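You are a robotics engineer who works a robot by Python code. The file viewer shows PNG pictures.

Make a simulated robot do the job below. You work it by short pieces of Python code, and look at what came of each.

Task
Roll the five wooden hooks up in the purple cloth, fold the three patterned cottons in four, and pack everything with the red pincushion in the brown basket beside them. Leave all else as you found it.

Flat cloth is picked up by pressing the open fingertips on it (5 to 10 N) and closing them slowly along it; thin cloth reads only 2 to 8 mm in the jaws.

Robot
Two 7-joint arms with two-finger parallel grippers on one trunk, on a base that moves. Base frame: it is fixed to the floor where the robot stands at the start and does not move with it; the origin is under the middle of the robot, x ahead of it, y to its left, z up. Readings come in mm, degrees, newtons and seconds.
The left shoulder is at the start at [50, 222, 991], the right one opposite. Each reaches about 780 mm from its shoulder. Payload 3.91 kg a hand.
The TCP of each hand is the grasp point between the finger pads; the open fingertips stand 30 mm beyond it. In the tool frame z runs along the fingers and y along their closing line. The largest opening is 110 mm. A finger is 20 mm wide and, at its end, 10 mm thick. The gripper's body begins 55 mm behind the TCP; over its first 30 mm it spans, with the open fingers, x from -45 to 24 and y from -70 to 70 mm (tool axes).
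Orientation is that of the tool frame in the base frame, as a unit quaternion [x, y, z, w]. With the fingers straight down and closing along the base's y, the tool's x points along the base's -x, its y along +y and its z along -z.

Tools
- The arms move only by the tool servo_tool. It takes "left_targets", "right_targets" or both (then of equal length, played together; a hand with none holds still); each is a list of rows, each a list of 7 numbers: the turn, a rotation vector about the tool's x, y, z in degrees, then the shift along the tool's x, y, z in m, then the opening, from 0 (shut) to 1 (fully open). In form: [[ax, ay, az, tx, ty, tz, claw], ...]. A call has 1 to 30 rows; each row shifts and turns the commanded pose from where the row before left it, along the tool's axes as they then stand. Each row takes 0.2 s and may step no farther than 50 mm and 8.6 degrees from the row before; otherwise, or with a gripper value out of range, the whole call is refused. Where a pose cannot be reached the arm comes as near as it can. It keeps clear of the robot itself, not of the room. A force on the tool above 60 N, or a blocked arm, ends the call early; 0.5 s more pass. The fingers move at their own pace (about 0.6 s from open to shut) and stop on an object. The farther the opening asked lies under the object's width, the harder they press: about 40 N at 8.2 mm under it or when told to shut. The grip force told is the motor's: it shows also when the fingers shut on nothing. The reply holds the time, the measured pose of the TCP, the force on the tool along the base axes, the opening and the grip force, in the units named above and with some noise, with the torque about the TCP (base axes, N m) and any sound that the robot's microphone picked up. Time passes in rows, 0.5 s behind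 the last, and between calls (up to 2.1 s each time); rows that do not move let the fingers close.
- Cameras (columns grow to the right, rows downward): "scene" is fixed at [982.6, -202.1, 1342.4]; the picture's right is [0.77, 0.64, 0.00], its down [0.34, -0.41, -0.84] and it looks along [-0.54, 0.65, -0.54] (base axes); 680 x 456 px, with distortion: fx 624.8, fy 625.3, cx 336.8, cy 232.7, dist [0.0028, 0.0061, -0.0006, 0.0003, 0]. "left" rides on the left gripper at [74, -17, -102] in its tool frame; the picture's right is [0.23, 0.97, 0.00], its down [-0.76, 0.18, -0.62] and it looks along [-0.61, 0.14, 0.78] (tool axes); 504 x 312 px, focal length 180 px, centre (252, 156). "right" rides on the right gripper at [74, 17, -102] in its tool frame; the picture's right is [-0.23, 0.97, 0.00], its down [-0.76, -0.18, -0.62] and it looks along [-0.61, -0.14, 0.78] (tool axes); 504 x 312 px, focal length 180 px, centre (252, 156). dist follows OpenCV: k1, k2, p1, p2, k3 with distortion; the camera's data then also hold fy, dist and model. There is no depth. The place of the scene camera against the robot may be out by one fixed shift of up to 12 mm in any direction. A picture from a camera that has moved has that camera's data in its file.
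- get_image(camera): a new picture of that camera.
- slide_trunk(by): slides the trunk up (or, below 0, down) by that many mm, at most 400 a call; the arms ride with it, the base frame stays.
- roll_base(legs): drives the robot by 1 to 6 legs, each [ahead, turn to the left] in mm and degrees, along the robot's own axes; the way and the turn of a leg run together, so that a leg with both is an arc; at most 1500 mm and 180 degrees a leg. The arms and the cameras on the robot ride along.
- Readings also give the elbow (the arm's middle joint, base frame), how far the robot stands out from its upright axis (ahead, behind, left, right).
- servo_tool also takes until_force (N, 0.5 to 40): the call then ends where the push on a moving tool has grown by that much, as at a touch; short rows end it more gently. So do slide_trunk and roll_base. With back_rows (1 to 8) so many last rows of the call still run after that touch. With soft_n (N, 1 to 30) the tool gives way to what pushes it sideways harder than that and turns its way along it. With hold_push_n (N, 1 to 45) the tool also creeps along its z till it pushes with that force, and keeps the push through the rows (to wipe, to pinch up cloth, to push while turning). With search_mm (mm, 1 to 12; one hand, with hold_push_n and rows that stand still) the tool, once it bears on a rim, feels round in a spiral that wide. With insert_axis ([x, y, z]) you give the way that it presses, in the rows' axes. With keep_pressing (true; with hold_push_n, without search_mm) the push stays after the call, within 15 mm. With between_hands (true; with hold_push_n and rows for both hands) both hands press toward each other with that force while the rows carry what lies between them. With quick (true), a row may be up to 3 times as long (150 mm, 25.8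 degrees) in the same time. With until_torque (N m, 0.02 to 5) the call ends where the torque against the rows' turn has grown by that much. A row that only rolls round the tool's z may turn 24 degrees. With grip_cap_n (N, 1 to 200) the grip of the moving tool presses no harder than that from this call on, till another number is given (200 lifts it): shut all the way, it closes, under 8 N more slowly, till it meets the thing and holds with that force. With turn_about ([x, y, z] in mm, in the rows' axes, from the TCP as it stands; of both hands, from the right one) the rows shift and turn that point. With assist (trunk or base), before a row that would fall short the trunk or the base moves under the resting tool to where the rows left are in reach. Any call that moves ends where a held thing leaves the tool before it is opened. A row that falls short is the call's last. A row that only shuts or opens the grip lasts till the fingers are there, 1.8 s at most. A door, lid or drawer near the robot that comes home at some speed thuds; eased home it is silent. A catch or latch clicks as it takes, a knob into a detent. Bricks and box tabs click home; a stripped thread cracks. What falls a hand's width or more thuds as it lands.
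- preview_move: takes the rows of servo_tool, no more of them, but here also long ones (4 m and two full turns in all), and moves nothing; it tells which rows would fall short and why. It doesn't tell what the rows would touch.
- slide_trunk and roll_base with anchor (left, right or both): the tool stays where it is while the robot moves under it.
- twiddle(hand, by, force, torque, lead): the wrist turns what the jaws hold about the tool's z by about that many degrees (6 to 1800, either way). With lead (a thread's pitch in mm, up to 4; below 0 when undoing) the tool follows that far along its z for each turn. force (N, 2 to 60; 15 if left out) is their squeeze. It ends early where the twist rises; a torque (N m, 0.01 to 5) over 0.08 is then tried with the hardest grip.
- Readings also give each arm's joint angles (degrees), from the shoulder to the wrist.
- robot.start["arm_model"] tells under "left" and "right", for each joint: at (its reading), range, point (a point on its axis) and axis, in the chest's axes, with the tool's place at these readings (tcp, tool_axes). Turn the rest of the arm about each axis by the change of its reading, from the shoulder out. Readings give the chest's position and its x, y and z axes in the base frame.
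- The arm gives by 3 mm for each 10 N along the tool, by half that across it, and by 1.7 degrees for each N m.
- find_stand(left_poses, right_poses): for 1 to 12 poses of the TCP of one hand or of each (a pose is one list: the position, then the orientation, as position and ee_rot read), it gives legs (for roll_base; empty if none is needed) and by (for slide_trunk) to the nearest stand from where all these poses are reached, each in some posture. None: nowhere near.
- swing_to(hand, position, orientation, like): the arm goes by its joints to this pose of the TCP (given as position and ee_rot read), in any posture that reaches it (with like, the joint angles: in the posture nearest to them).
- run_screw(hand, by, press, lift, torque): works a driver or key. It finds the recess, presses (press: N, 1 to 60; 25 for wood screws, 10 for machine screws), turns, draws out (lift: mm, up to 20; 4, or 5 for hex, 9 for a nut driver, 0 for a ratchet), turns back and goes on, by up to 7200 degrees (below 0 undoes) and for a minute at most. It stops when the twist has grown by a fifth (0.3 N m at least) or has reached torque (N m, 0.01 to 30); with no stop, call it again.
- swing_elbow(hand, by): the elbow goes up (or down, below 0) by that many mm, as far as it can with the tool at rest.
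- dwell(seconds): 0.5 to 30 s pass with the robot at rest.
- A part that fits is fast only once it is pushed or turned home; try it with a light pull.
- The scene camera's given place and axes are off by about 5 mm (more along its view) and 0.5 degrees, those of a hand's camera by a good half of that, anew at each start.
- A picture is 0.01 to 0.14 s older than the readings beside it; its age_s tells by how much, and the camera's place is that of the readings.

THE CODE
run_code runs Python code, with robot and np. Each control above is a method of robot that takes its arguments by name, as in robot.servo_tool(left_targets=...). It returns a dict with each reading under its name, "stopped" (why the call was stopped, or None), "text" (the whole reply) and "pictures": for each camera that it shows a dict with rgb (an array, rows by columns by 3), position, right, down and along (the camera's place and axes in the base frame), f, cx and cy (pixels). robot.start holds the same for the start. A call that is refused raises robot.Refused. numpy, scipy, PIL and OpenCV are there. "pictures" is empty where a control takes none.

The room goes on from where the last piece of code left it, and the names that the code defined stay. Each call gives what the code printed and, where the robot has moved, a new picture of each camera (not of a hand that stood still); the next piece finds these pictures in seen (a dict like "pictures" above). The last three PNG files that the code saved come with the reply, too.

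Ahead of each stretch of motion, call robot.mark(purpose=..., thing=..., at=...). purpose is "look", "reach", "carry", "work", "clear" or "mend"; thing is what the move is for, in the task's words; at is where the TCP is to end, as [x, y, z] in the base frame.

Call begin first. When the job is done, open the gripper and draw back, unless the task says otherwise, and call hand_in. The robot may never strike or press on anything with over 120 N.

Request:
begin()

```text
The code runs in /workdir/runs/start0.
clock: 0.0
left_position: [275.2, 389.9, 1052.4]
left_ee_rot: [-0.001, 1.0, -0.001, 0.002]
left_contact_force: [0.0, 0.0, 0.0]
left_ft_torque: [0.0, 0.0, 0.0]
left_grip_width: 110.0
left_grasp_force: 0.1
left_joint angles: [21.2, 131.7, 0.5, 108.0, 135.5, -98.8, 13.9]
left_elbow: [-3.0, 444.0, 1183.0]
right_position: [398.7, 59.1, 1038.4]
right_ee_rot: [0.0, 1.0, 0.0, 0.0]
right_contact_force: [0.0, 0.0, 0.0]
right_ft_torque: [0.0, 0.0, 0.0]
right_grip_width: 110.0
right_grasp_force: 0.0
right_joint angles: [128.3, -0.3, -96.2, 68.4, -52.0, 98.4, -110.5]
right_elbow: [285.0, -201.0, 1174.0]
trunk travel left (down, up): [-233.0, 249.0]
robot x, y, heading: [-3.5, 1.9, -0.1]
stands out: [440.0, 290.0, 510.0, 290.0]
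chest position: [0.0, 0.0, 991.2]
chest axes: [[1.0, 0.0, 0.0], [0.0, 1.0, 0.0], [0.0, 0.0, 1.0]]
at 0 s; pictures: scene, right, left
```

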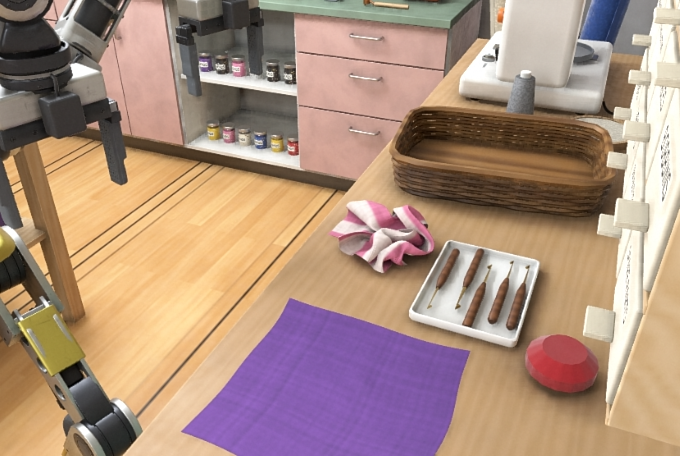

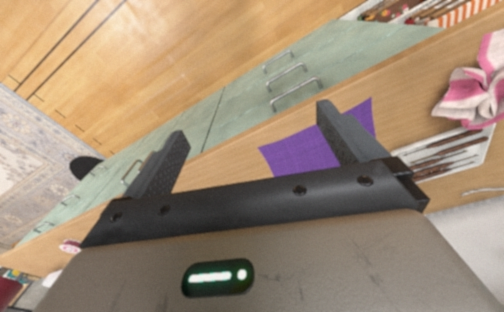

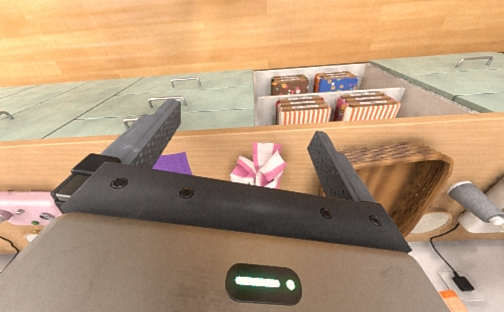

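```python
import numpy as np, cv2
from PIL import Image
st=robot.start
print(st.keys())
for k,v in st['pictures'].items():
    print(k,{a:(b if a!='rgb' else b.shape) for a,b in v.items()})
print(st['arm_model'])
def sv(p,name,s=2,crop=None):
    im=p['rgb'] if isinstance(p,dict) else p
    im=np.asarray(im).astype(np.uint8)
    if crop: im=im[crop[1]:crop[3],crop[0]:crop[2]]
    Image.fromarray(im).resize((int(im.shape[1]*s),int(im.shape[0]*s)),Image.BICUBIC).save(name)
sv(st['pictures']['scene'],'a.png',2.2);sv(st['pictures']['left'],'b.png',3);sv(st['pictures']['right'],'c.png',3)
```

```text
dict_keys(['stopped', 'text', 'clock', 'left_position', 'left_ee_rot', 'left_contact_force', 'left_ft_torque', 'left_grip_width', 'left_grasp_force', 'left_joint angles', 'left_elbow', 'right_position', 'right_ee_rot', 'right_contact_force', 'right_ft_torque', 'right_grip_width', 'right_grasp_force', 'right_joint angles', 'right_elbow', 'trunk travel left (down, up)', 'robot x, y, heading', 'stands out', 'chest position', 'chest axes', 'pictures', 'arm_model'])
scene {'position': array([ 982.6, -202.1, 1342.4]), 'right': array([0.7699, 0.6382, 0.    ]), 'down': array([ 0.3415, -0.4121, -0.8447]), 'along': array([-0.5391,  0.6504, -0.5352]), 'f': 624.8, 'cx': 336.8, 'cy': 232.7, 'fy': 625.3, 'dist': array([ 0.0028,  0.0061, -0.0006,  0.0003,  0.    ]), 'model': 'radial', 'age_s': 0.03, 'rgb': (456, 680, 3)}
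right {'position': array([ 324.6,   75.7, 1141.8]), 'right': array([0.2271, 0.9738, 0.0011]), 'down': array([ 0.762 , -0.1785,  0.6224]), 'along': array([ 0.6063, -0.1405, -0.7826]), 'f': 180.2, 'cx': 252.0, 'cy': 156.0, 'age_s': 0.05, 'rgb': (312, 504, 3)}
left {'position': array([ 201. ,  372.1, 1154.6]), 'right': array([-0.2279,  0.9737, -0.0022]), 'down': array([0.7594, 0.1792, 0.6255]), 'along': array([ 0.6094,  0.1409, -0.7802]), 'f': 180.2, 'cx': 252.0, 'cy': 156.0, 'age_s': 0.036, 'rgb': (312, 504, 3)}
{'left': {'at': [21.15, 131.73, 0.47, 108.04, 135.52, -98.75, 13.91], 'range': [[-66.0, 170.0], [-23.0, 147.0], [-147.0, 147.0], [2.0, 144.0], [-164.0, 164.0], [-115.0, 115.0], [-172.0, 172.0]], 'point': [[50.0, 157.8, 0.0], [50.0, 222.2, 0.0], [28.6, 288.9, 55.4], [-2.9, 444.2, 192.1], [86.7, 436.6, 220.6], [274.5, 390.3, 251.2], [274.7, 390.2, 196.2]], 'axis': [[0.0, -1.0, 0.0], [0.9326, 0.0, 0.3609], [0.2402, -0.7462, -0.6208], [0.277, 0.6656, -0.693], [-0.959, 0.2363, -0.1563], [-0.2395, -0.9709, 0.0013], [-0.0037, 0.0023, 1.0]], 'slides': [False, False, False, False, False, False, False], 'tcp': [275.2, 389.9, 61.2], 'tool_axes': [[-1.0, -0.001, -0.0037], [-0.001, 1.0, -0.0023], [0.0037, -0.0023, -1.0]]}, 'right': {'at': [128.31, -0.34, -96.16, 68.37, -52.01, 98.41, -110.54], 'range': [[-66.0, 170.0], [-23.0, 147.0], [-147.0, 147.0], [2.0, 144.0], [-164.0, 164.0], [-115.0, 115.0], [-172.0, 172.0]], 'point': [[50.0, -157.8, 0.0], [50.0, -222.2, 0.0], [120.1, -221.7, 55.3], [284.8, -200.6, 182.7], [330.8, -122.4, 208.4], [398.8, 59.0, 237.2], [398.7, 59.0, 182.2]], 'axis': [[0.0, -1.0, 0.0], [0.6199, 0.0, -0.7847], [0.7847, 0.006, 0.6199], [-0.6168, 0.1073, 0.7797], [0.3468, 0.9264, 0.1468], [-0.9366, 0.3505, 0.0003], [-0.0001, 0.0006, -1.0]], 'slides': [False,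 False, False, False, False, False, False], 'tcp': [398.7, 59.1, 47.2], 'tool_axes': [[-1.0, -0.0003, 0.0001], [-0.0003, 1.0, 0.0006], [-0.0001, 0.0006, -1.0]]}}
at 0 s; pictures: a.png, b.png, c.png
```

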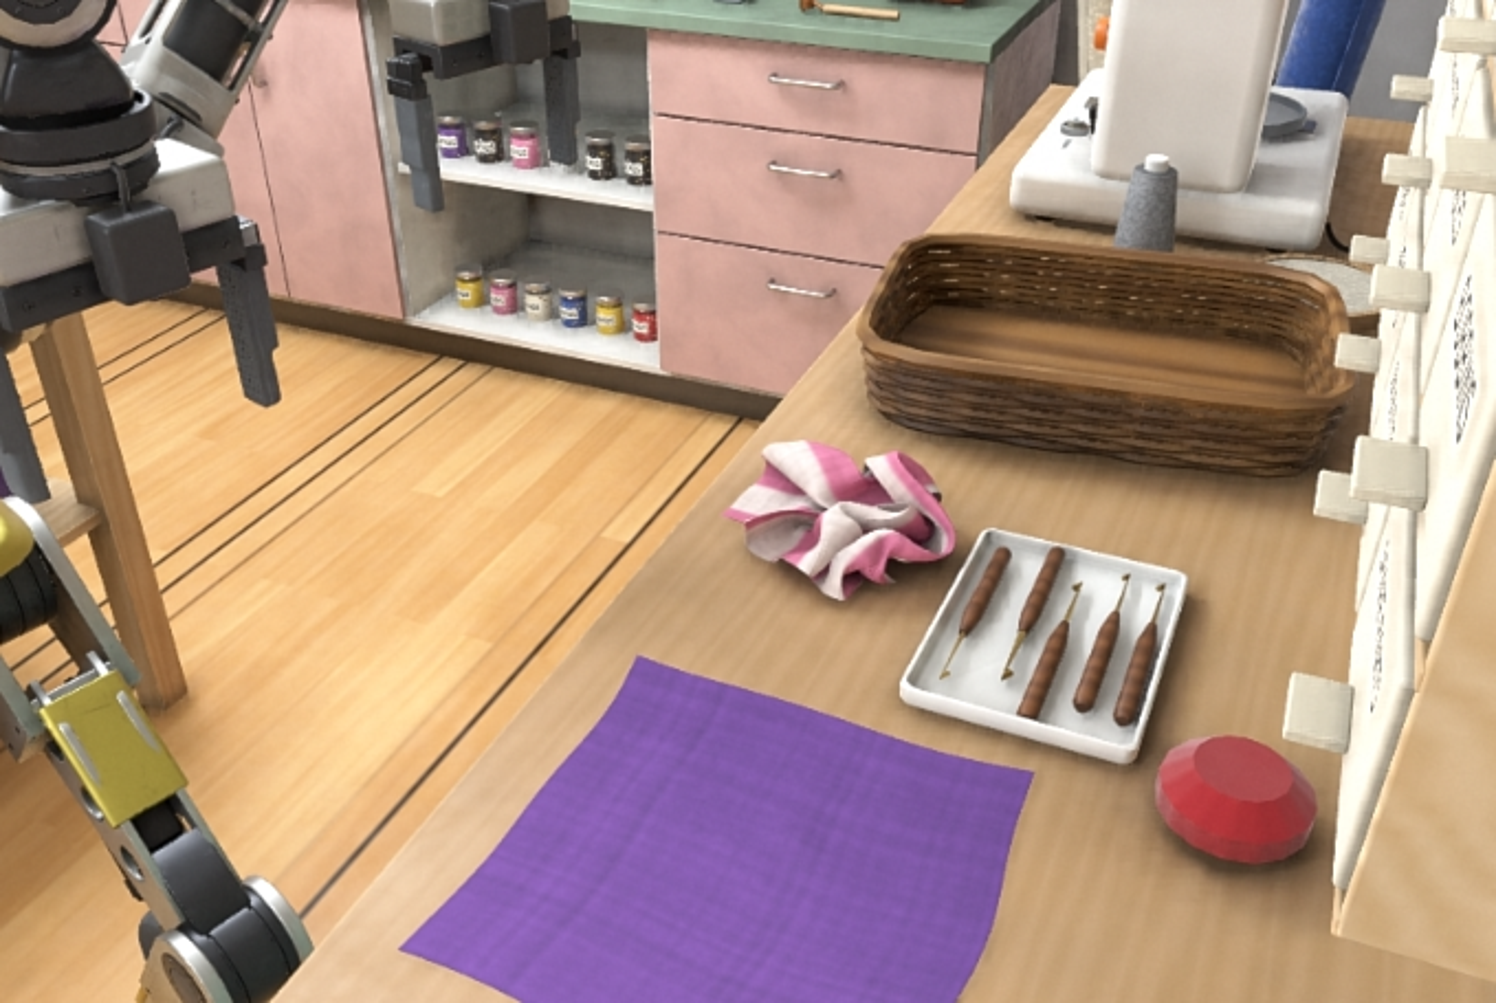

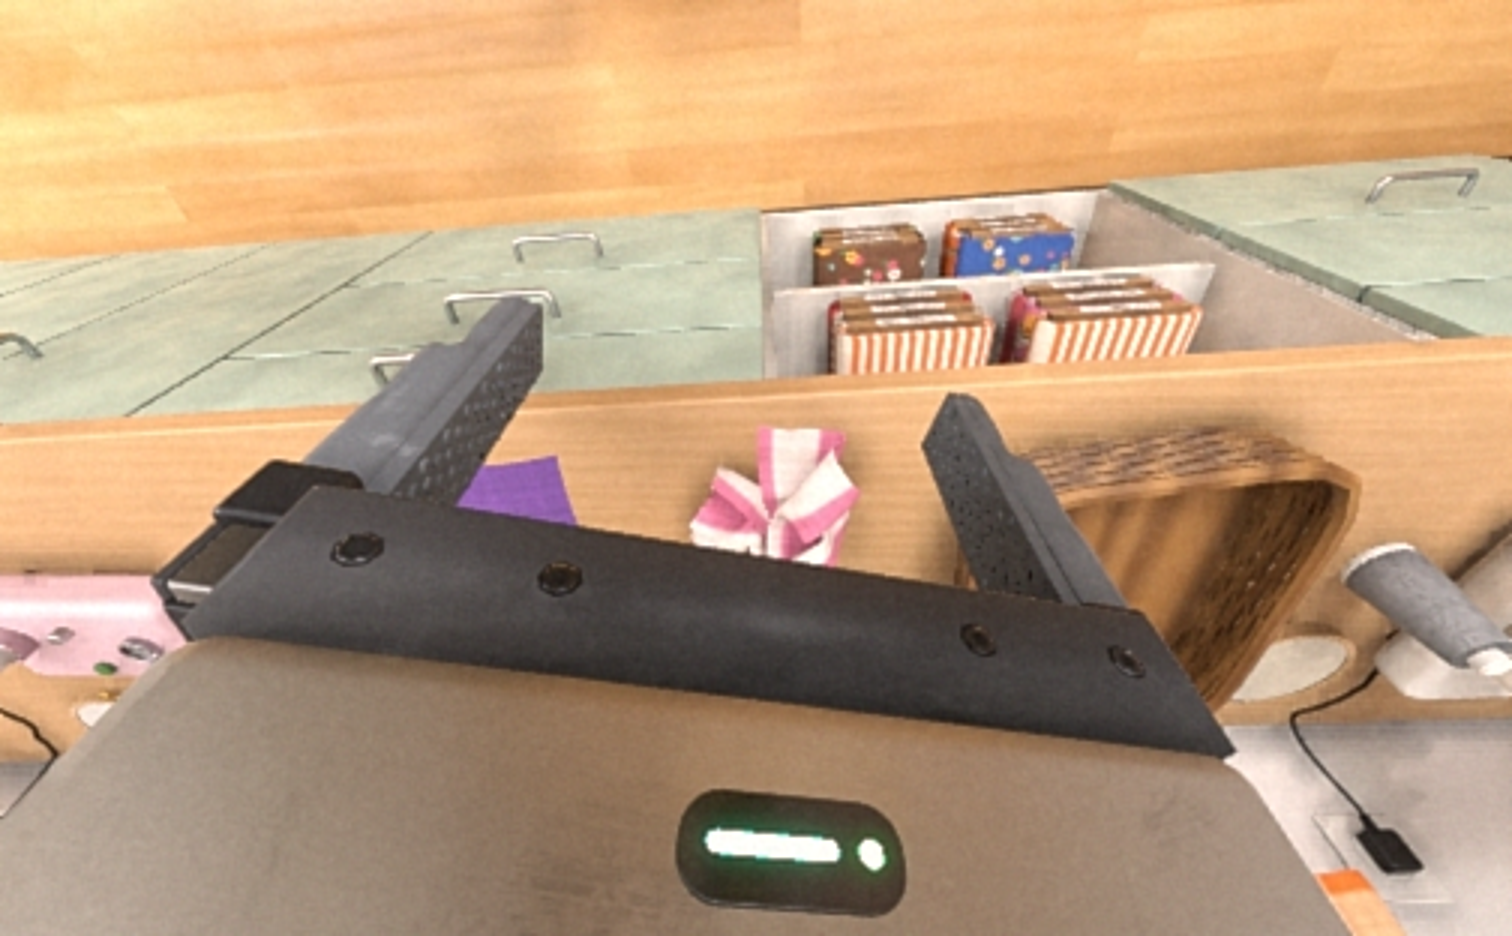

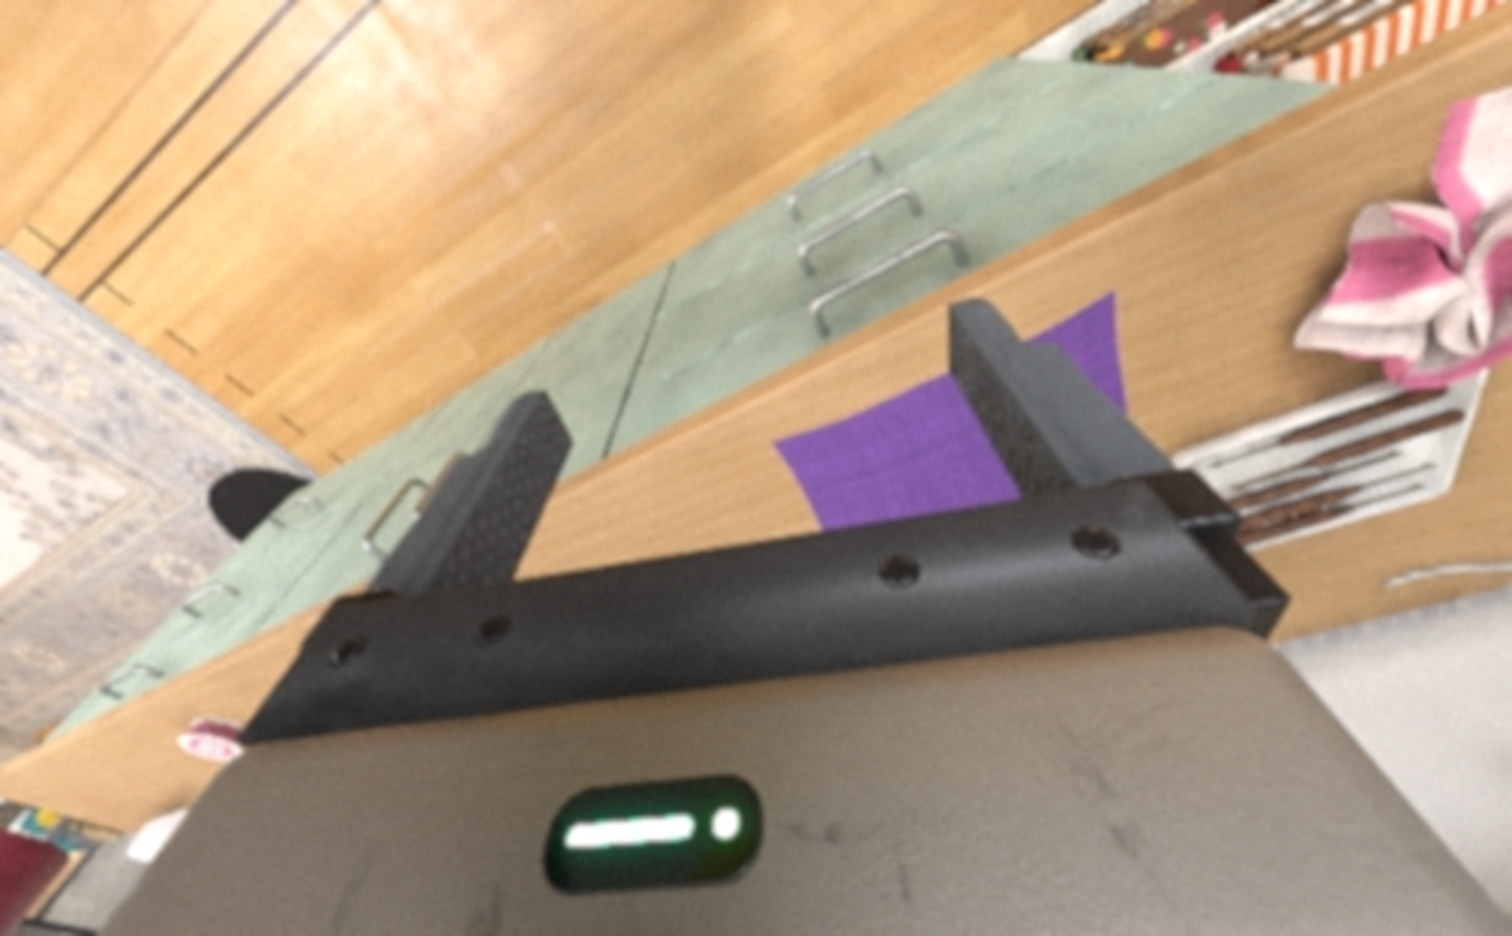

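```python
def ray(p,u,v):
    f=p['f'];fy=p.get('fy',f)
    if 'dist' in p and p['dist'] is not None:
        K=np.array([[f,0,p['cx']],[0,fy,p['cy']],[0,0,1.]])
        x,y=cv2.undistortPoints(np.array([[[u,v]]],float),K,np.array(p['dist'],float))[0,0]
    else: x=(u-p['cx'])/f;y=(v-p['cy'])/fy
    d=np.array(p['along'])+x*np.array(p['right'])+y*np.array(p['down'])
    return np.array(p['position'],float),d/np.linalg.norm(d)
def onz(p,u,v,z):
    o,d=ray(p,u,v);return o+d*(z-o[2])/d[2]
def tri(*obs):
    A=np.zeros((3,3));b=np.zeros(3);rs=[]
    for p,u,v in obs:
        o,d=ray(p,u,v);M=np.eye(3)-np.outer(d,d);A+=M;b+=M@o;rs.append((o,M))
    x=np.linalg.solve(A,b);return x.round(1),[round(float(np.linalg.norm(M@(x-o))),1) for o,M in rs]
def proj(p,X):
    X=np.atleast_2d(np.array(X,float))-np.array(p['position'])
    z=X@np.array(p['along']);x=X@np.array(p['right'])/z;y=X@np.array(p['down'])/z
    if 'dist' in p and p['dist'] is not None:
        k1,k2,p1,p2,k3=p['dist'];r2=x*x+y*y;g=1+k1*r2+k2*r2**2+k3*r2**3
        x,y=x*g+2*p1*x*y+p2*(r2+2*x*x),y*g+p1*(r2+2*y*y)+2*p2*x*y
    return np.stack([p['f']*x+p['cx'],p.get('fy',p['f'])*y+p['cy']],-1),z
P0=st['pictures'];S=P0['scene'];L=P0['left'];R_=P0['right']
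def q(u,v,s): return ((u+.5)/s-.5,(v+.5)/s-.5)
print(tri((S,*q(637,657,2.2)),(L,*q(556,457,3)),(R_,*q(1114,292,3))))
print(tri((S,*q(400,949,2.2)),(R_,*q(775,443,3))))
print(tri((L,*q(556,457,3)),(R_,*q(1114,292,3))))
```

```text
(array([500. , 272.9, 804.7]), [4.9, 0.2, 4.7])
(array([565.4,  36.9, 804.6]), [2.8, 2.8])
(array([502. , 271.2, 799.9]), [1.5, 1.5])
at 0 s; pictures: none, as the robot has not moved
```

```python
ZT=802
def ortho(p,z,x0,x1,y0,y1,res=1.0,grid=50,name=None):
    # image: up = +x, left = +y
    xs=np.arange(x1,x0,-res);ys=np.arange(y1,y0,-res)
    Y,X=np.meshgrid(ys,xs)
    uv,zz=proj(p,np.stack([X.ravel(),Y.ravel(),np.full(X.size,z)],-1))
    uv[zz<1]=-100
    m=uv.reshape(*X.shape,2).astype(np.float32)
    im=cv2.remap(np.ascontiguousarray(p['rgb']).astype(np.uint8),m[...,0],m[...,1],cv2.INTER_CUBIC)
    if grid:
        ov=im.copy()
        for x in np.arange(np.ceil(x0/grid)*grid,x1,grid):
            r=int(round((x1-x)/res));cv2.line(ov,(0,r),(im.shape[1],r),(0,255,255),1)
        for y in np.arange(np.ceil(y0/grid)*grid,y1,grid):
            c=int(round((y1-y)/res));cv2.line(ov,(c,0),(c,im.shape[0]),(0,255,255),1)
        im=cv2.addWeighted(ov,.35,im,.65,0)
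        for x in np.arange(np.ceil(x0/grid)*grid,x1,grid):
            r=int(round((x1-x)/res));cv2.putText(im,str(int(x)),(2,r-2),0,.42,(0,0,255),1,cv2.LINE_AA)
        for y in np.arange(np.ceil(y0/grid)*grid,y1,grid):
            c=int(round((y1-y)/res));cv2.putText(im,str(int(y)),(c+2,12),0,.42,(0,0,255),1,cv2.LINE_AA)
    if name: Image.fromarray(im).save(name)
    return im
ortho(S,ZT,350,1100,-100,1000,0.8,name='a.png')
ortho(L,ZT,300,1100,-700,1100,1.3,100,name='b.png')
ortho(R_,ZT,300,1100,-1400,600,1.4,100,name='c.png');
```

```text
at 0 s; pictures: a.png, b.png, c.png
```

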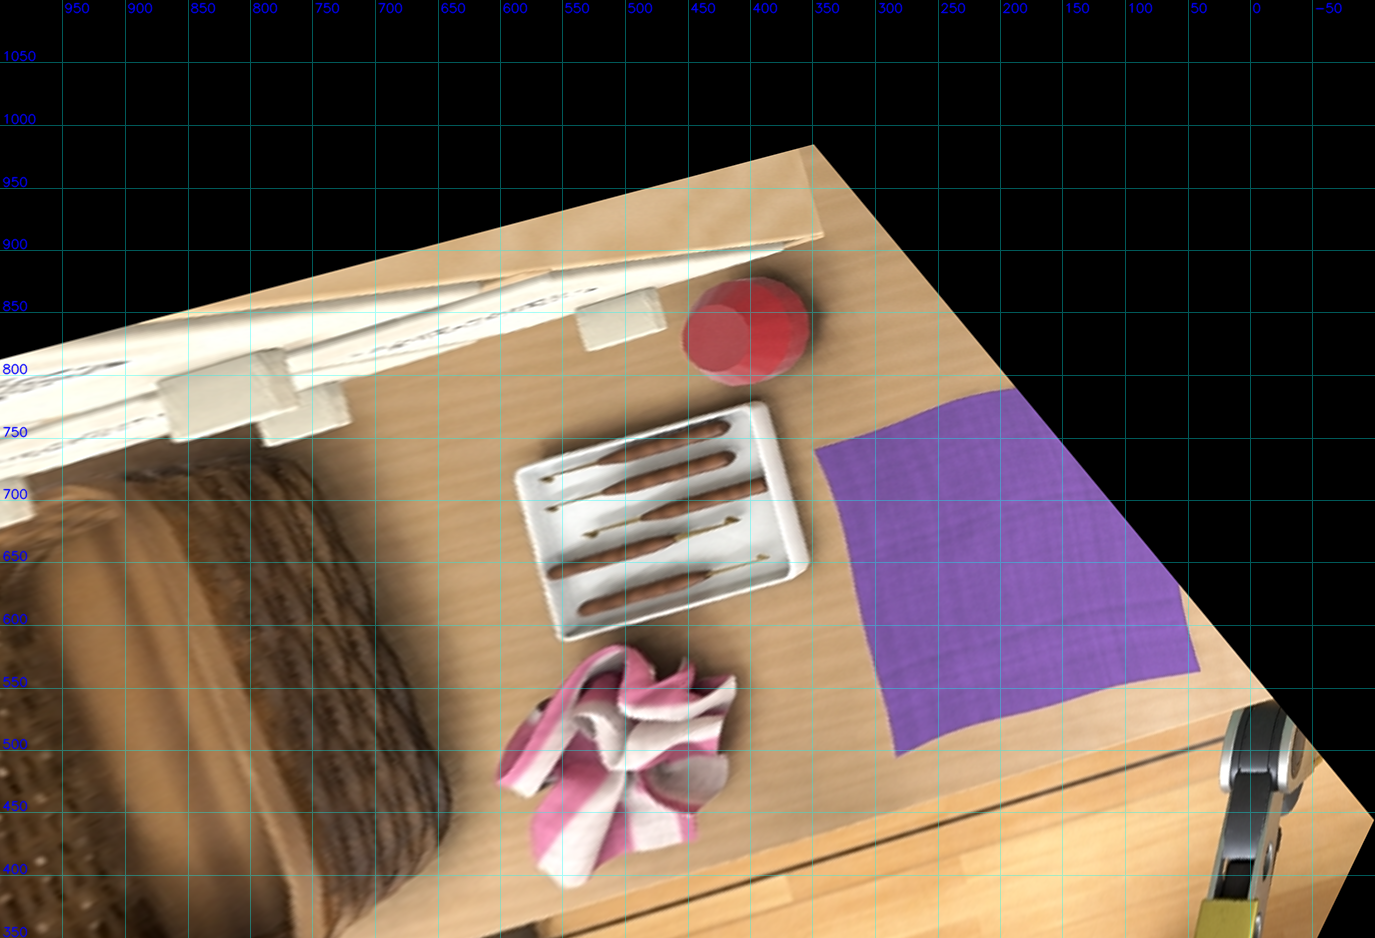

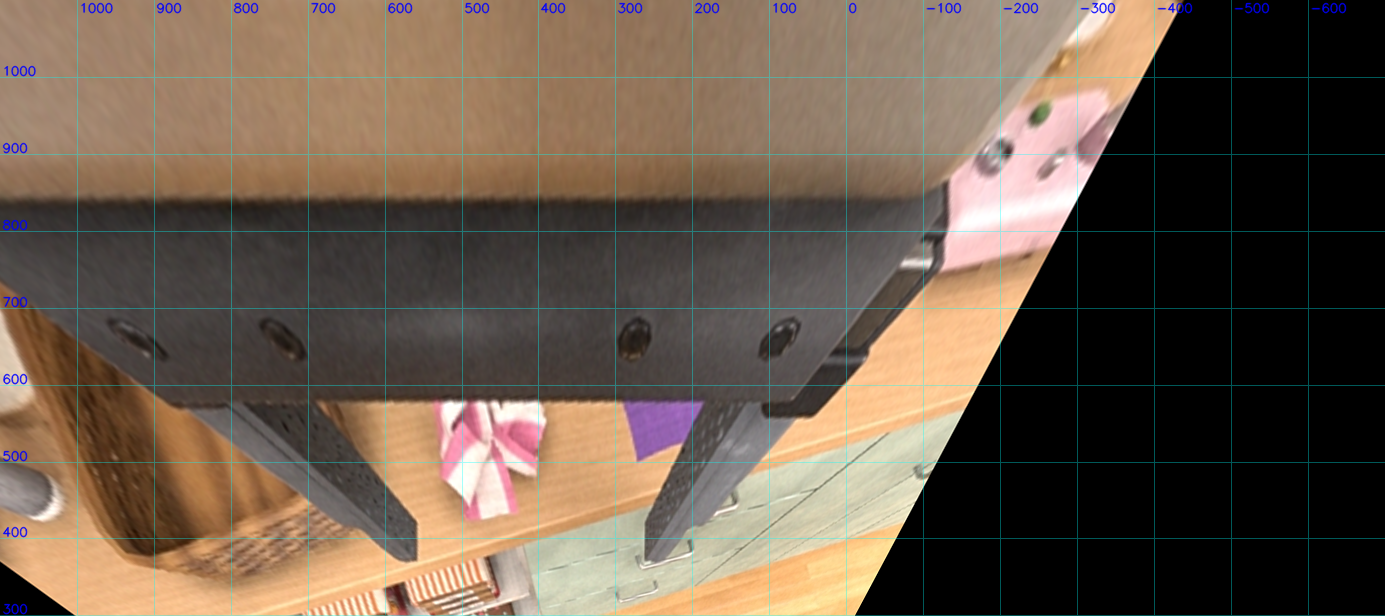

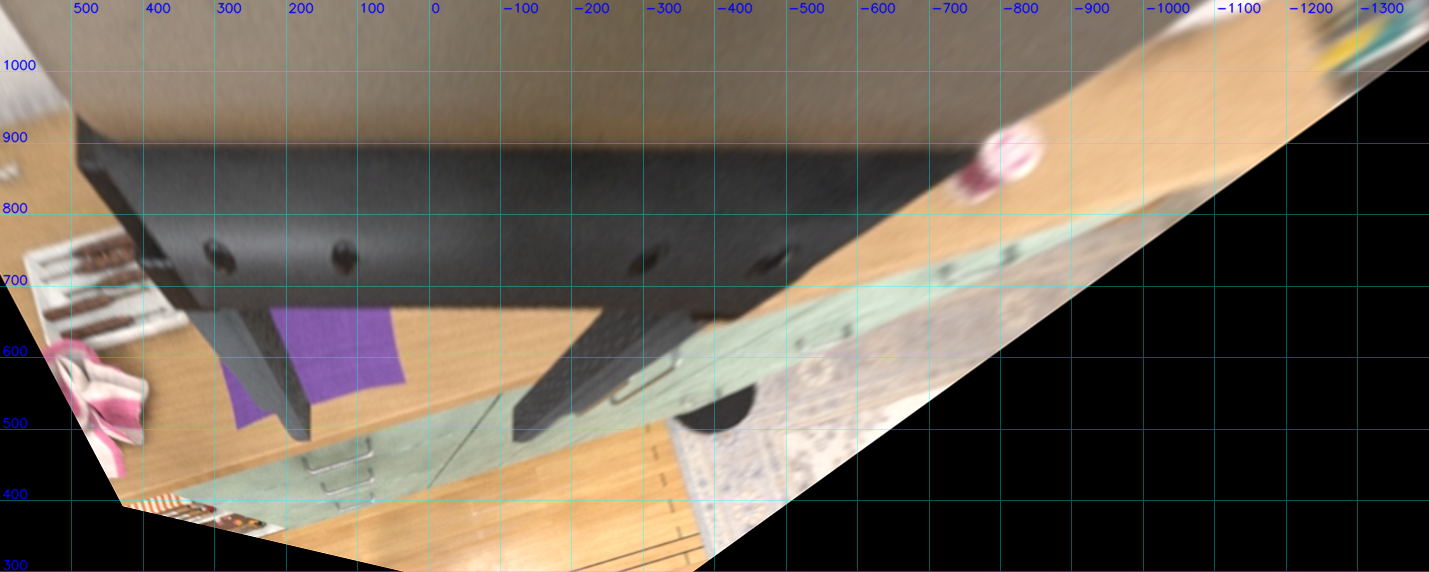

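```python
ims=[]
for i in range(6):
    r=robot.get_image(camera='scene');ims.append(r['pictures']['scene']['rgb'].astype(float))
av=np.mean(ims,0)
sv(av,'a.png',9,(315,185,455,290))
sv(av,'b.png',4,(380,0,680,240))
sv(av,'c.png',4,(0,0,260,300))
```

```text
at 0 s; pictures: a.png, b.png, c.png
```

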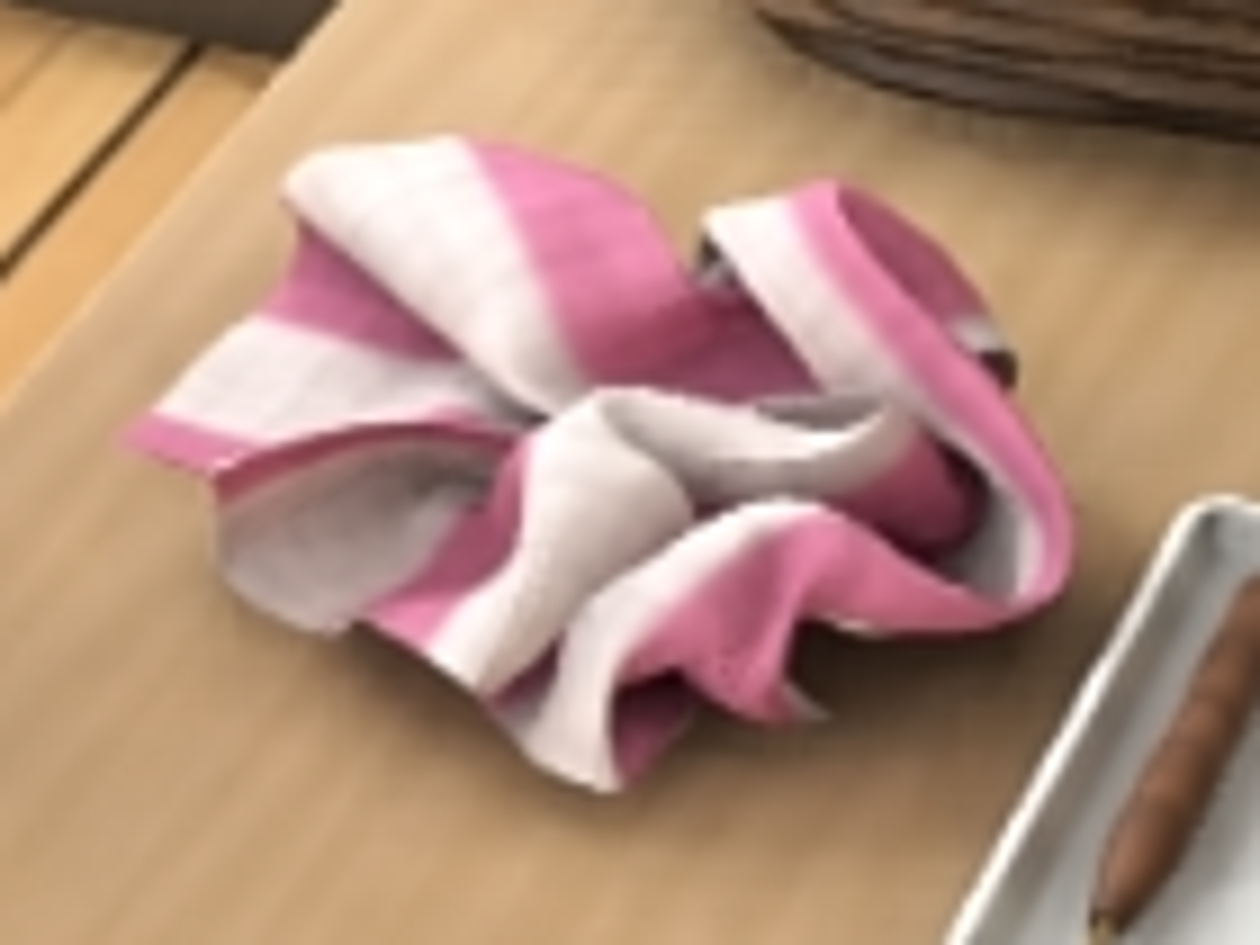

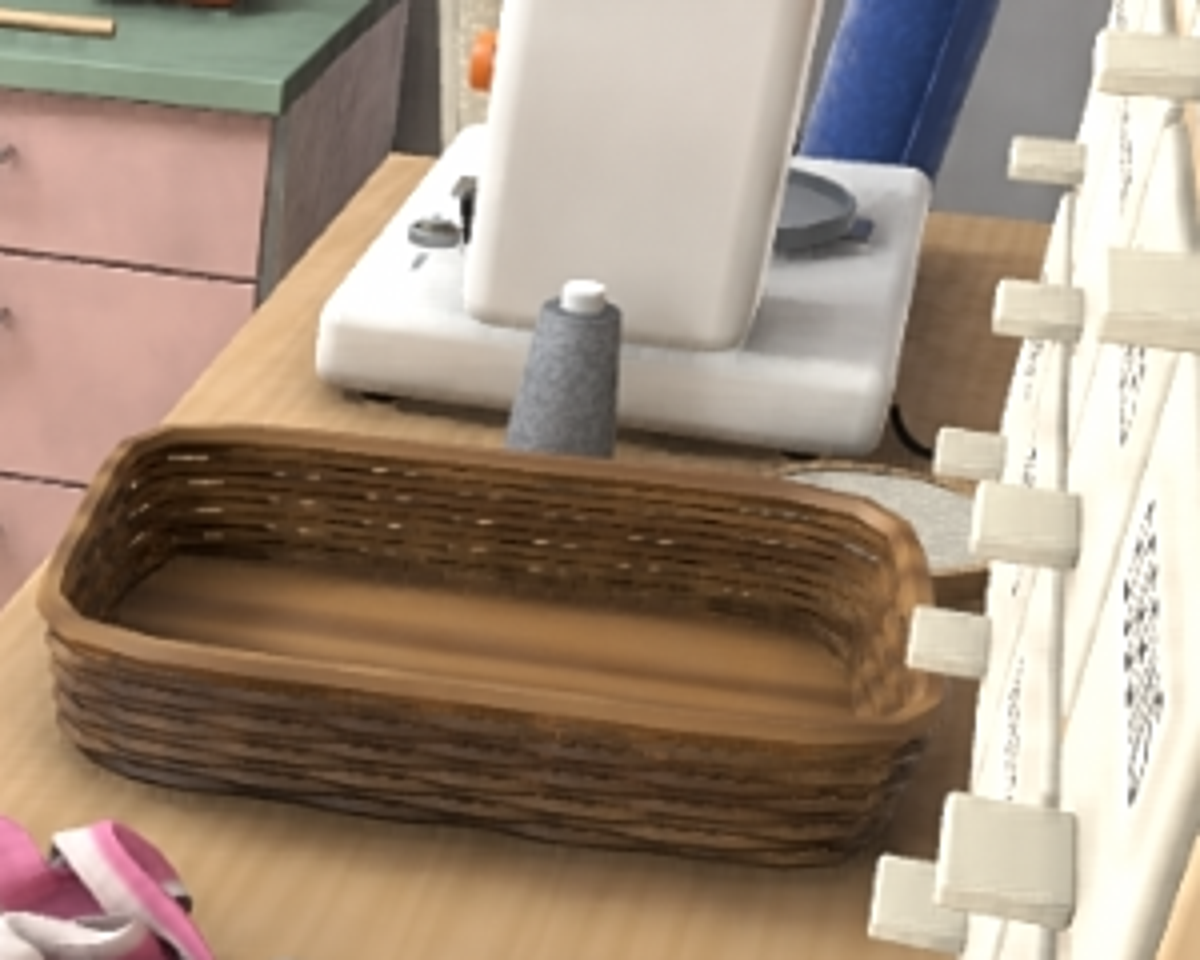

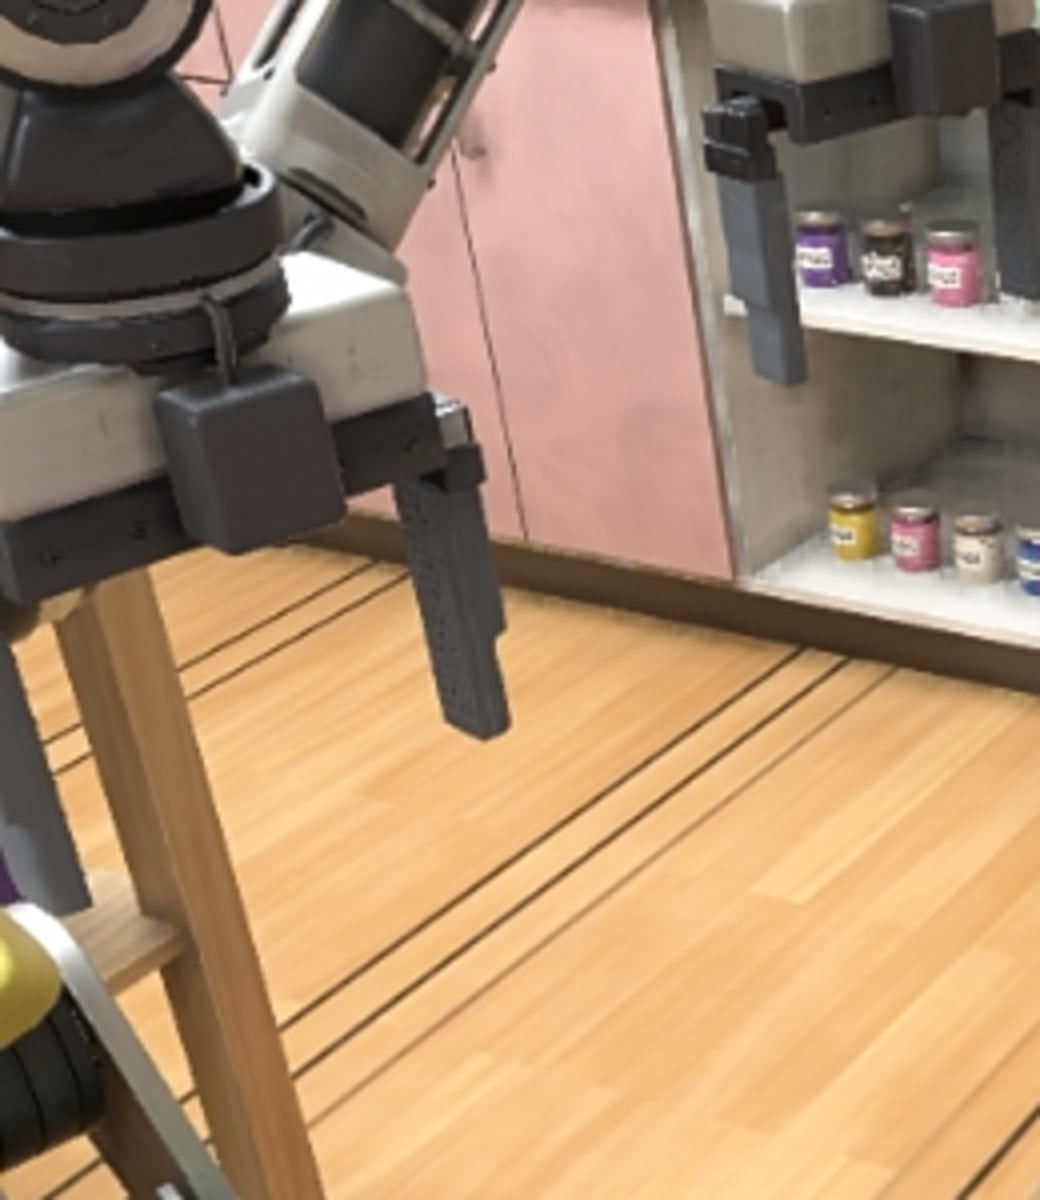

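```python
e1=onz(S,*q(275,1000,2.2),ZT);e2=onz(S,*q(1050,87,2.2),ZT);e3=onz(S,*q(700,495,2.2),ZT)
print(e1,e2,e3,np.degrees(np.arctan2(-(e2-e1)[0],(e2-e1)[1])))
for (u,v) in [(0,426),(700,381),(1500,338)]: print(onz(L,*q(u,v,3),ZT))
for (u,v) in [(0,765),(600,460),(1000,250),(1440,35)]: print(onz(R_,*q(u,v,3),ZT))
# knee of trunk
for uv in [(105,432),(55,340),(5,250)]:
    o,d=ray(S,*uv)
    print([ (o+d*(y-o[1])/d[1]).round(0) for y in (-60,0,60)])
# drawer handle, cabinet face
print(tri((L,*q(446,297,3)),(R_,*q(812,305,3))),tri((L,*q(555,293,3)),(R_,*q(958,233,3))))
ortho(R_,300,-200,600,-800,800,1.6,100,name='a.png');ortho(L,300,-200,600,-800,800,1.6,100,name='b.png');
```

```text
[542.67169305 -15.73789679 802.        ] [  52.4388409 1612.1792348  802.       ] [398.61001363 453.63576338 802.        ] 16.759210339147042
[ 571.19068534 -155.31321157  802.        ]
[404.85841766 375.72444565 802.        ]
[243.30390184 913.64822372 802.        ]
[  865.33349975 -1152.00876725   802.        ]
[ 550.62187308 -104.35044754  802.        ]
[455.91832436 197.11049893 802.        ]
[399.27229731 402.82761722 802.        ]
[array([622., -60., 938.]), array([470.,   0., 767.]), array([318.,  60., 596.])]
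[array([ 580.,  -60., 1011.]), array([410.,   0., 871.]), array([240.,  60., 732.])]
[array([ 539.,  -60., 1078.]), array([351.,   0., 966.]), array([164.,  60., 855.])]
(array([538.1,  78.4, 551.6]), [26.8, 26.8]) (array([477.1, 218.8, 611.2]), [26.8, 26.8])
at 0 s; pictures: a.png, b.png
```

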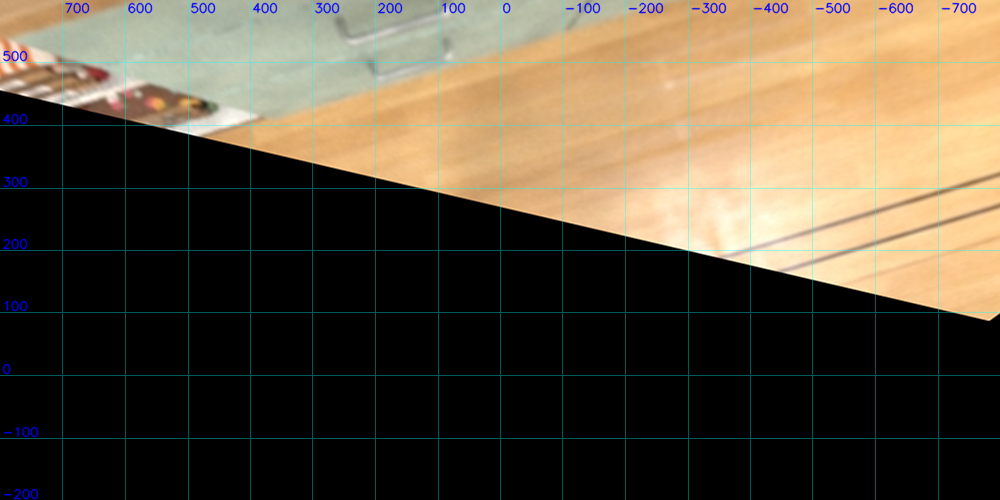

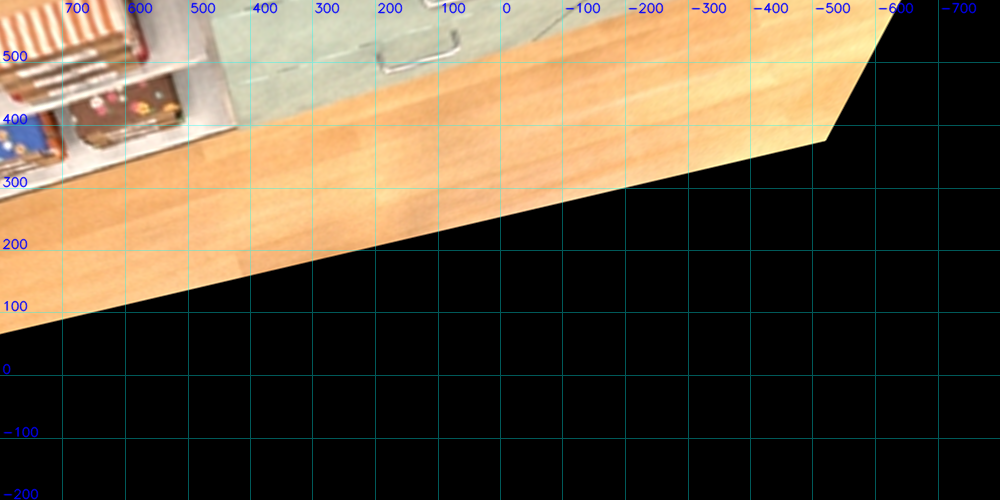

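```python
from scipy.spatial.transform import Rotation as Rot
TH=np.radians(16.7);CU=np.array([np.cos(TH),np.sin(TH),0]);CV=np.array([-np.sin(TH),np.cos(TH),0]);CZ=np.array([0,0,1.])
RC=np.stack([CU,CV,CZ],1)
def W(u,v,z): return RC@np.array([u,v,z],float)
def C(p): return RC.T@np.array(p,float)
for a,b in [((762,210),(1005,58)),((446,297),(800,250)),((555,293),(915,192)),((515,240),(790,197)),((598,236),(874,155)),((372,362),(812,305))]:
    x,e=tri((L,*q(*a,3)),(R_,*q(*b,3)));print(C(x).round(0),e)
for n,uv in dict(p1=(637,657),p2=(400,949),p3=(1033,772),cush=(1237,820),b1=(885,420),b2=(1290,475),tray1=(902,700),tray2=(1130,765)).items():
    print(n,C(onz(S,*q(*uv,2.2),ZT)).round(0))
o,d=ray(S,*q(1335,935,2.2))
for z in (802,900,1000,1100,1200): print('cab corner',C(o+d*(z-o[2])/d[2]).round(0))
print(C(S['position']))
for t in (900,1000,1100,1200):
    o,d=ray(S,140,435);print('knee',(o+d*t*1.114).round(0))
f=robot.find_stand(left_poses=[list(W(780,650,860))+list((Rot.from_euler('z',16.7,degrees=True)*Rot.from_quat([0,1,0,0])).as_quat())],right_poses=[list(W(800,0,832))+list((Rot.from_euler('z',16.7,degrees=True)*Rot.from_quat([0,1,0,0])).as_quat())])
print(f)
```

```text
[537. 290. 129.] [0.9, 0.9]
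[506. -67. 558.] [1.3, 1.3]
[512.  56. 556.] [0.6, 0.6]
[503. -64. 345.] [3.4, 3.4]
[511.  54. 335.] [0.5, 0.5]
[506. -66. 710.] [2.6, 2.6]
p1 [556. 127. 802.]
p2 [ 552. -123.  802.]
p3 [809. 121. 802.]
cush [920. 127. 802.]
b1 [604. 486. 802.]
b2 [917. 523. 802.]
tray1 [722. 152. 802.]
tray2 [859. 149. 802.]
cab corner [973.  65. 802.]
cab corner [956. -33. 900.]
cab corner [ 940. -133. 1000.]
cab corner [ 923. -233. 1100.]
cab corner [ 907. -333. 1200.]
[ 883.08082237 -475.93637301 1342.4       ]
knee [369.  87. 604.]
knee [301. 119. 522.]
knee [233. 151. 439.]
knee [165. 183. 357.]
{'stopped': None, 'text': 'legs: None\nby: None', 'legs': None, 'by': None, 'pictures': {}}
at 0 s; pictures: scene
```

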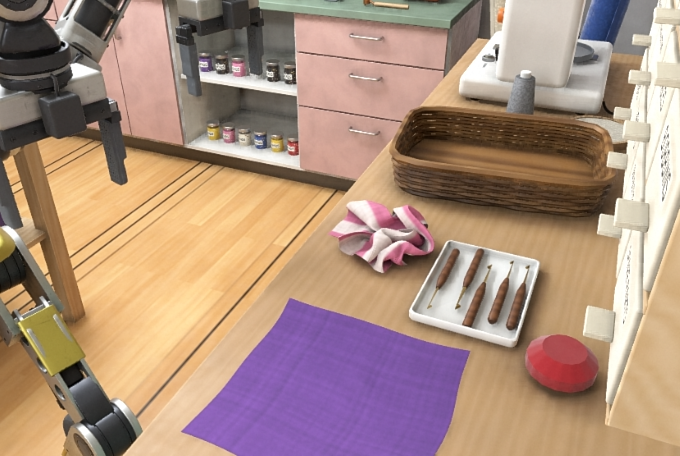

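```python
from scipy.optimize import least_squares
RD=Rot.from_quat([0,1,0,0]).as_matrix()
def Rz(a): return Rot.from_euler('z',a,degrees=True).as_matrix()
def Ry(a): return Rot.from_euler('y',a,degrees=True).as_matrix()
def Rx(a): return Rot.from_euler('x',a,degrees=True).as_matrix()
def ORI(yaw=0,tilt=0,roll=0):
    # counter frame: yaw about up, tilt>0 = fingers lean toward the hand's 'ahead' (about the closing axis), roll about ahead
    return RC@Rz(yaw)@Rx(roll)@Ry(-tilt)@RD
def pose7(p,R): return [float(a) for a in p]+[float(a) for a in Rot.from_matrix(R).as_quat()]
AM=st['arm_model']
def fk(h,qq):
    m=AM[h];Rm=np.eye(3);t=np.zeros(3);pts=[]
    for i in range(7):
        a=np.array(m['axis'][i]);a=a/np.linalg.norm(a);p=np.array(m['point'][i])
        pts.append(Rm@p+t)
        Ri=Rot.from_rotvec(a*np.radians(qq[i]-m['at'][i])).as_matrix()
        t=Rm@(p-Ri@p)+t;Rm=Rm@Ri
    return Rm@np.array(m['tcp'])+t,Rm@np.array(m['tool_axes']).T,np.array(pts)
print(ORI(0,20)[:,2], fk('left',AM['left']['at'])[1].round(2))
for up in (760,800,840,880,920):
    f=robot.find_stand(right_poses=[pose7(W(up,0,832),ORI())]);print(up,f['text'].replace('\n',' '))
f=robot.find_stand(left_poses=[pose7(W(780,620,860),ORI(20,20)),pose7(W(790,150,832),ORI(0,15))],right_poses=[pose7(W(800,-100,832),ORI(0,10)),pose7(W(830,250,832),ORI(0,20))]);print(f['text'])
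```

```text
[ 0.32759459  0.09828309 -0.93969262] [[-1. -0.  0.]
 [-0.  1. -0.]
 [-0. -0. -1.]]
760 legs: [[0.0, 56.3], [270.4, 0.0], [0.0, -26.3]] by: 0.0
800 legs: [[0.0, 26.6], [167.7, 0.0], [0.0, 33.4]] by: 0.0
840 legs: [[0.0, 45.0], [212.1, 0.0], [0.0, 15.0]] by: 0.0
880 legs: [[0.0, 56.3], [270.4, 0.0], [0.0, 3.7]] by: 0.0
920 legs: [[0.0, 56.3], [270.4, 0.0], [0.0, 3.7]] by: 0.0
legs: None
by: None
at 0 s; pictures: scene
```

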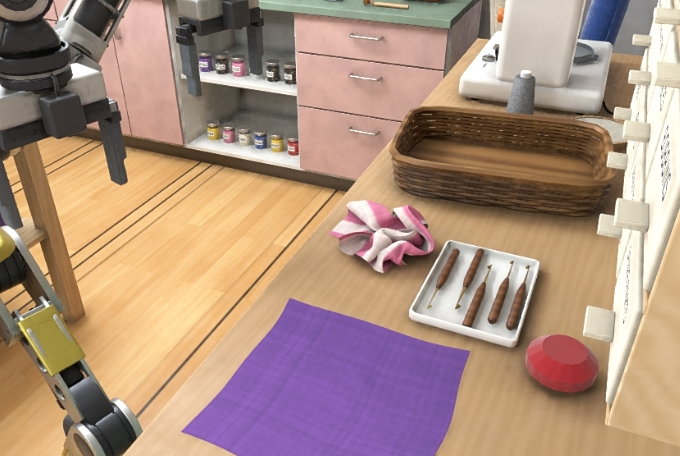

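```python
tg=W(185,120,0);x0,y0,h0=st['robot x, y, heading']
d=tg[:2]-[x0,y0];a=np.degrees(np.arctan2(d[1],d[0]))
legs=[[0,a-h0],[float(np.linalg.norm(d)),0],[0,16.7-a]];print(legs)
robot.mark(purpose='reach',thing='wooden hooks',at=list(W(587,177,1038)))
r=robot.roll_base(legs=legs);print(r['text'])
cur=r
```

```text
[[0, np.float64(48.76047100979634)], [221.36186616273162, 0], [0, np.float64(-31.96047100979634)]]
clock: 5.7
left_position: [297.4, 616.9, 1052.6]
left_ee_rot: [-0.144, 0.99, -0.001, 0.002]
left_contact_force: [0.0, 0.1, 0.4]
left_ft_torque: [-0.02, -0.14, 0.02]
left_grip_width: 110.0
left_grasp_force: 0.1
left_joint angles: [21.1, 131.7, 0.6, 108.1, 135.5, -98.8, 14.0]
left_elbow: [15.0, 590.0, 1183.0]
right_position: [510.1, 335.0, 1038.4]
right_ee_rot: [-0.144, 0.99, 0.0, 0.0]
right_contact_force: [-1.4, -1.6, -1.2]
right_ft_torque: [0.27, -0.19, -0.15]
right_grip_width: 110.0
right_grasp_force: 0.1
right_joint angles: [128.3, -0.3, -96.1, 68.4, -52.1, 98.4, -110.5]
right_elbow: [475.0, 54.0, 1174.0]
trunk travel left (down, up): [-233.0, 249.0]
robot x, y, heading: [146.0, 164.3, 16.8]
stands out: [440.0, 290.0, 510.0, 290.0]
chest position: [144.5, 165.1, 991.2]
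chest axes: [[0.9586, 0.2847, -0.0001], [-0.2847, 0.9586, 0.0001], [0.0001, 0.0, 1.0]]
at 6 s; pictures: scene, right, left
```

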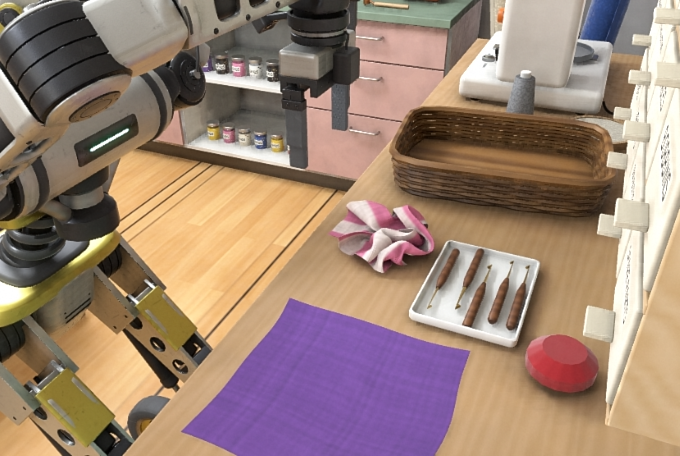

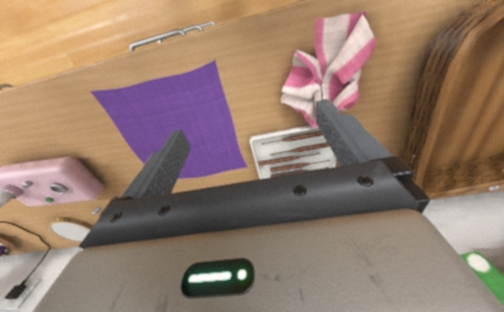

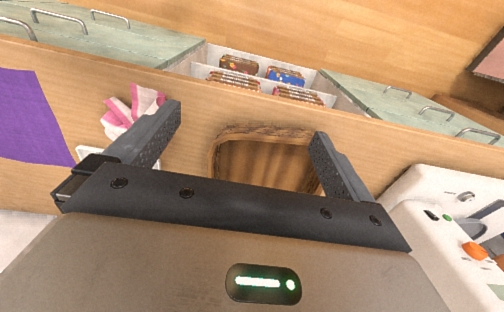

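```python
def top(p,z,u0,u1,v0,v1,res=1.0,grid=50,name=None):
    us=np.arange(u1,u0,-res);vs=np.arange(v1,v0,-res)
    V,U=np.meshgrid(vs,us)
    X=np.stack([U.ravel(),V.ravel(),np.full(U.size,z)],-1)@RC.T
    uv,zz=proj(p,X);uv[zz<1]=-100
    m=uv.reshape(*U.shape,2).astype(np.float32)
    im=cv2.remap(np.ascontiguousarray(p['rgb']).astype(np.uint8),m[...,0],m[...,1],cv2.INTER_CUBIC)
    if grid:
        ov=im.copy()
        for x in np.arange(np.ceil(u0/grid)*grid,u1,grid):
            r=int(round((u1-x)/res));cv2.line(ov,(0,r),(im.shape[1],r),(0,255,255),1)
        for y in np.arange(np.ceil(v0/grid)*grid,v1,grid):
            c=int(round((v1-y)/res));cv2.line(ov,(c,0),(c,im.shape[0]),(0,255,255),1)
        im=cv2.addWeighted(ov,.3,im,.7,0)
        for x in np.arange(np.ceil(u0/grid)*grid,u1,grid):
            r=int(round((u1-x)/res));cv2.putText(im,str(int(x)),(2,r-2),0,.42,(0,0,255),1,cv2.LINE_AA)
        for y in np.arange(np.ceil(v0/grid)*grid,v1,grid):
            c=int(round((v1-y)/res));cv2.putText(im,str(int(y)),(c+2,12),0,.42,(0,0,255),1,cv2.LINE_AA)
    if name: Image.fromarray(im).save(name)
    return im
def grab(cam,n=4):
    ims=[]
    for i in range(n):
        p=robot.get_image(camera=cam)['pictures'][cam];ims.append(p['rgb'].astype(float))
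    p=dict(p);p['rgb']=np.clip(np.mean(ims,0)+.5,0,255).astype(np.uint8);return p
R1=grab('right');L1=grab('left')
sv(R1,'a.png',3);sv(L1,'b.png',3);top(R1,ZT,450,1150,-700,700,1.0,100,'c.png');
```

```text
at 6 s; pictures: a.png, b.png, c.png
```

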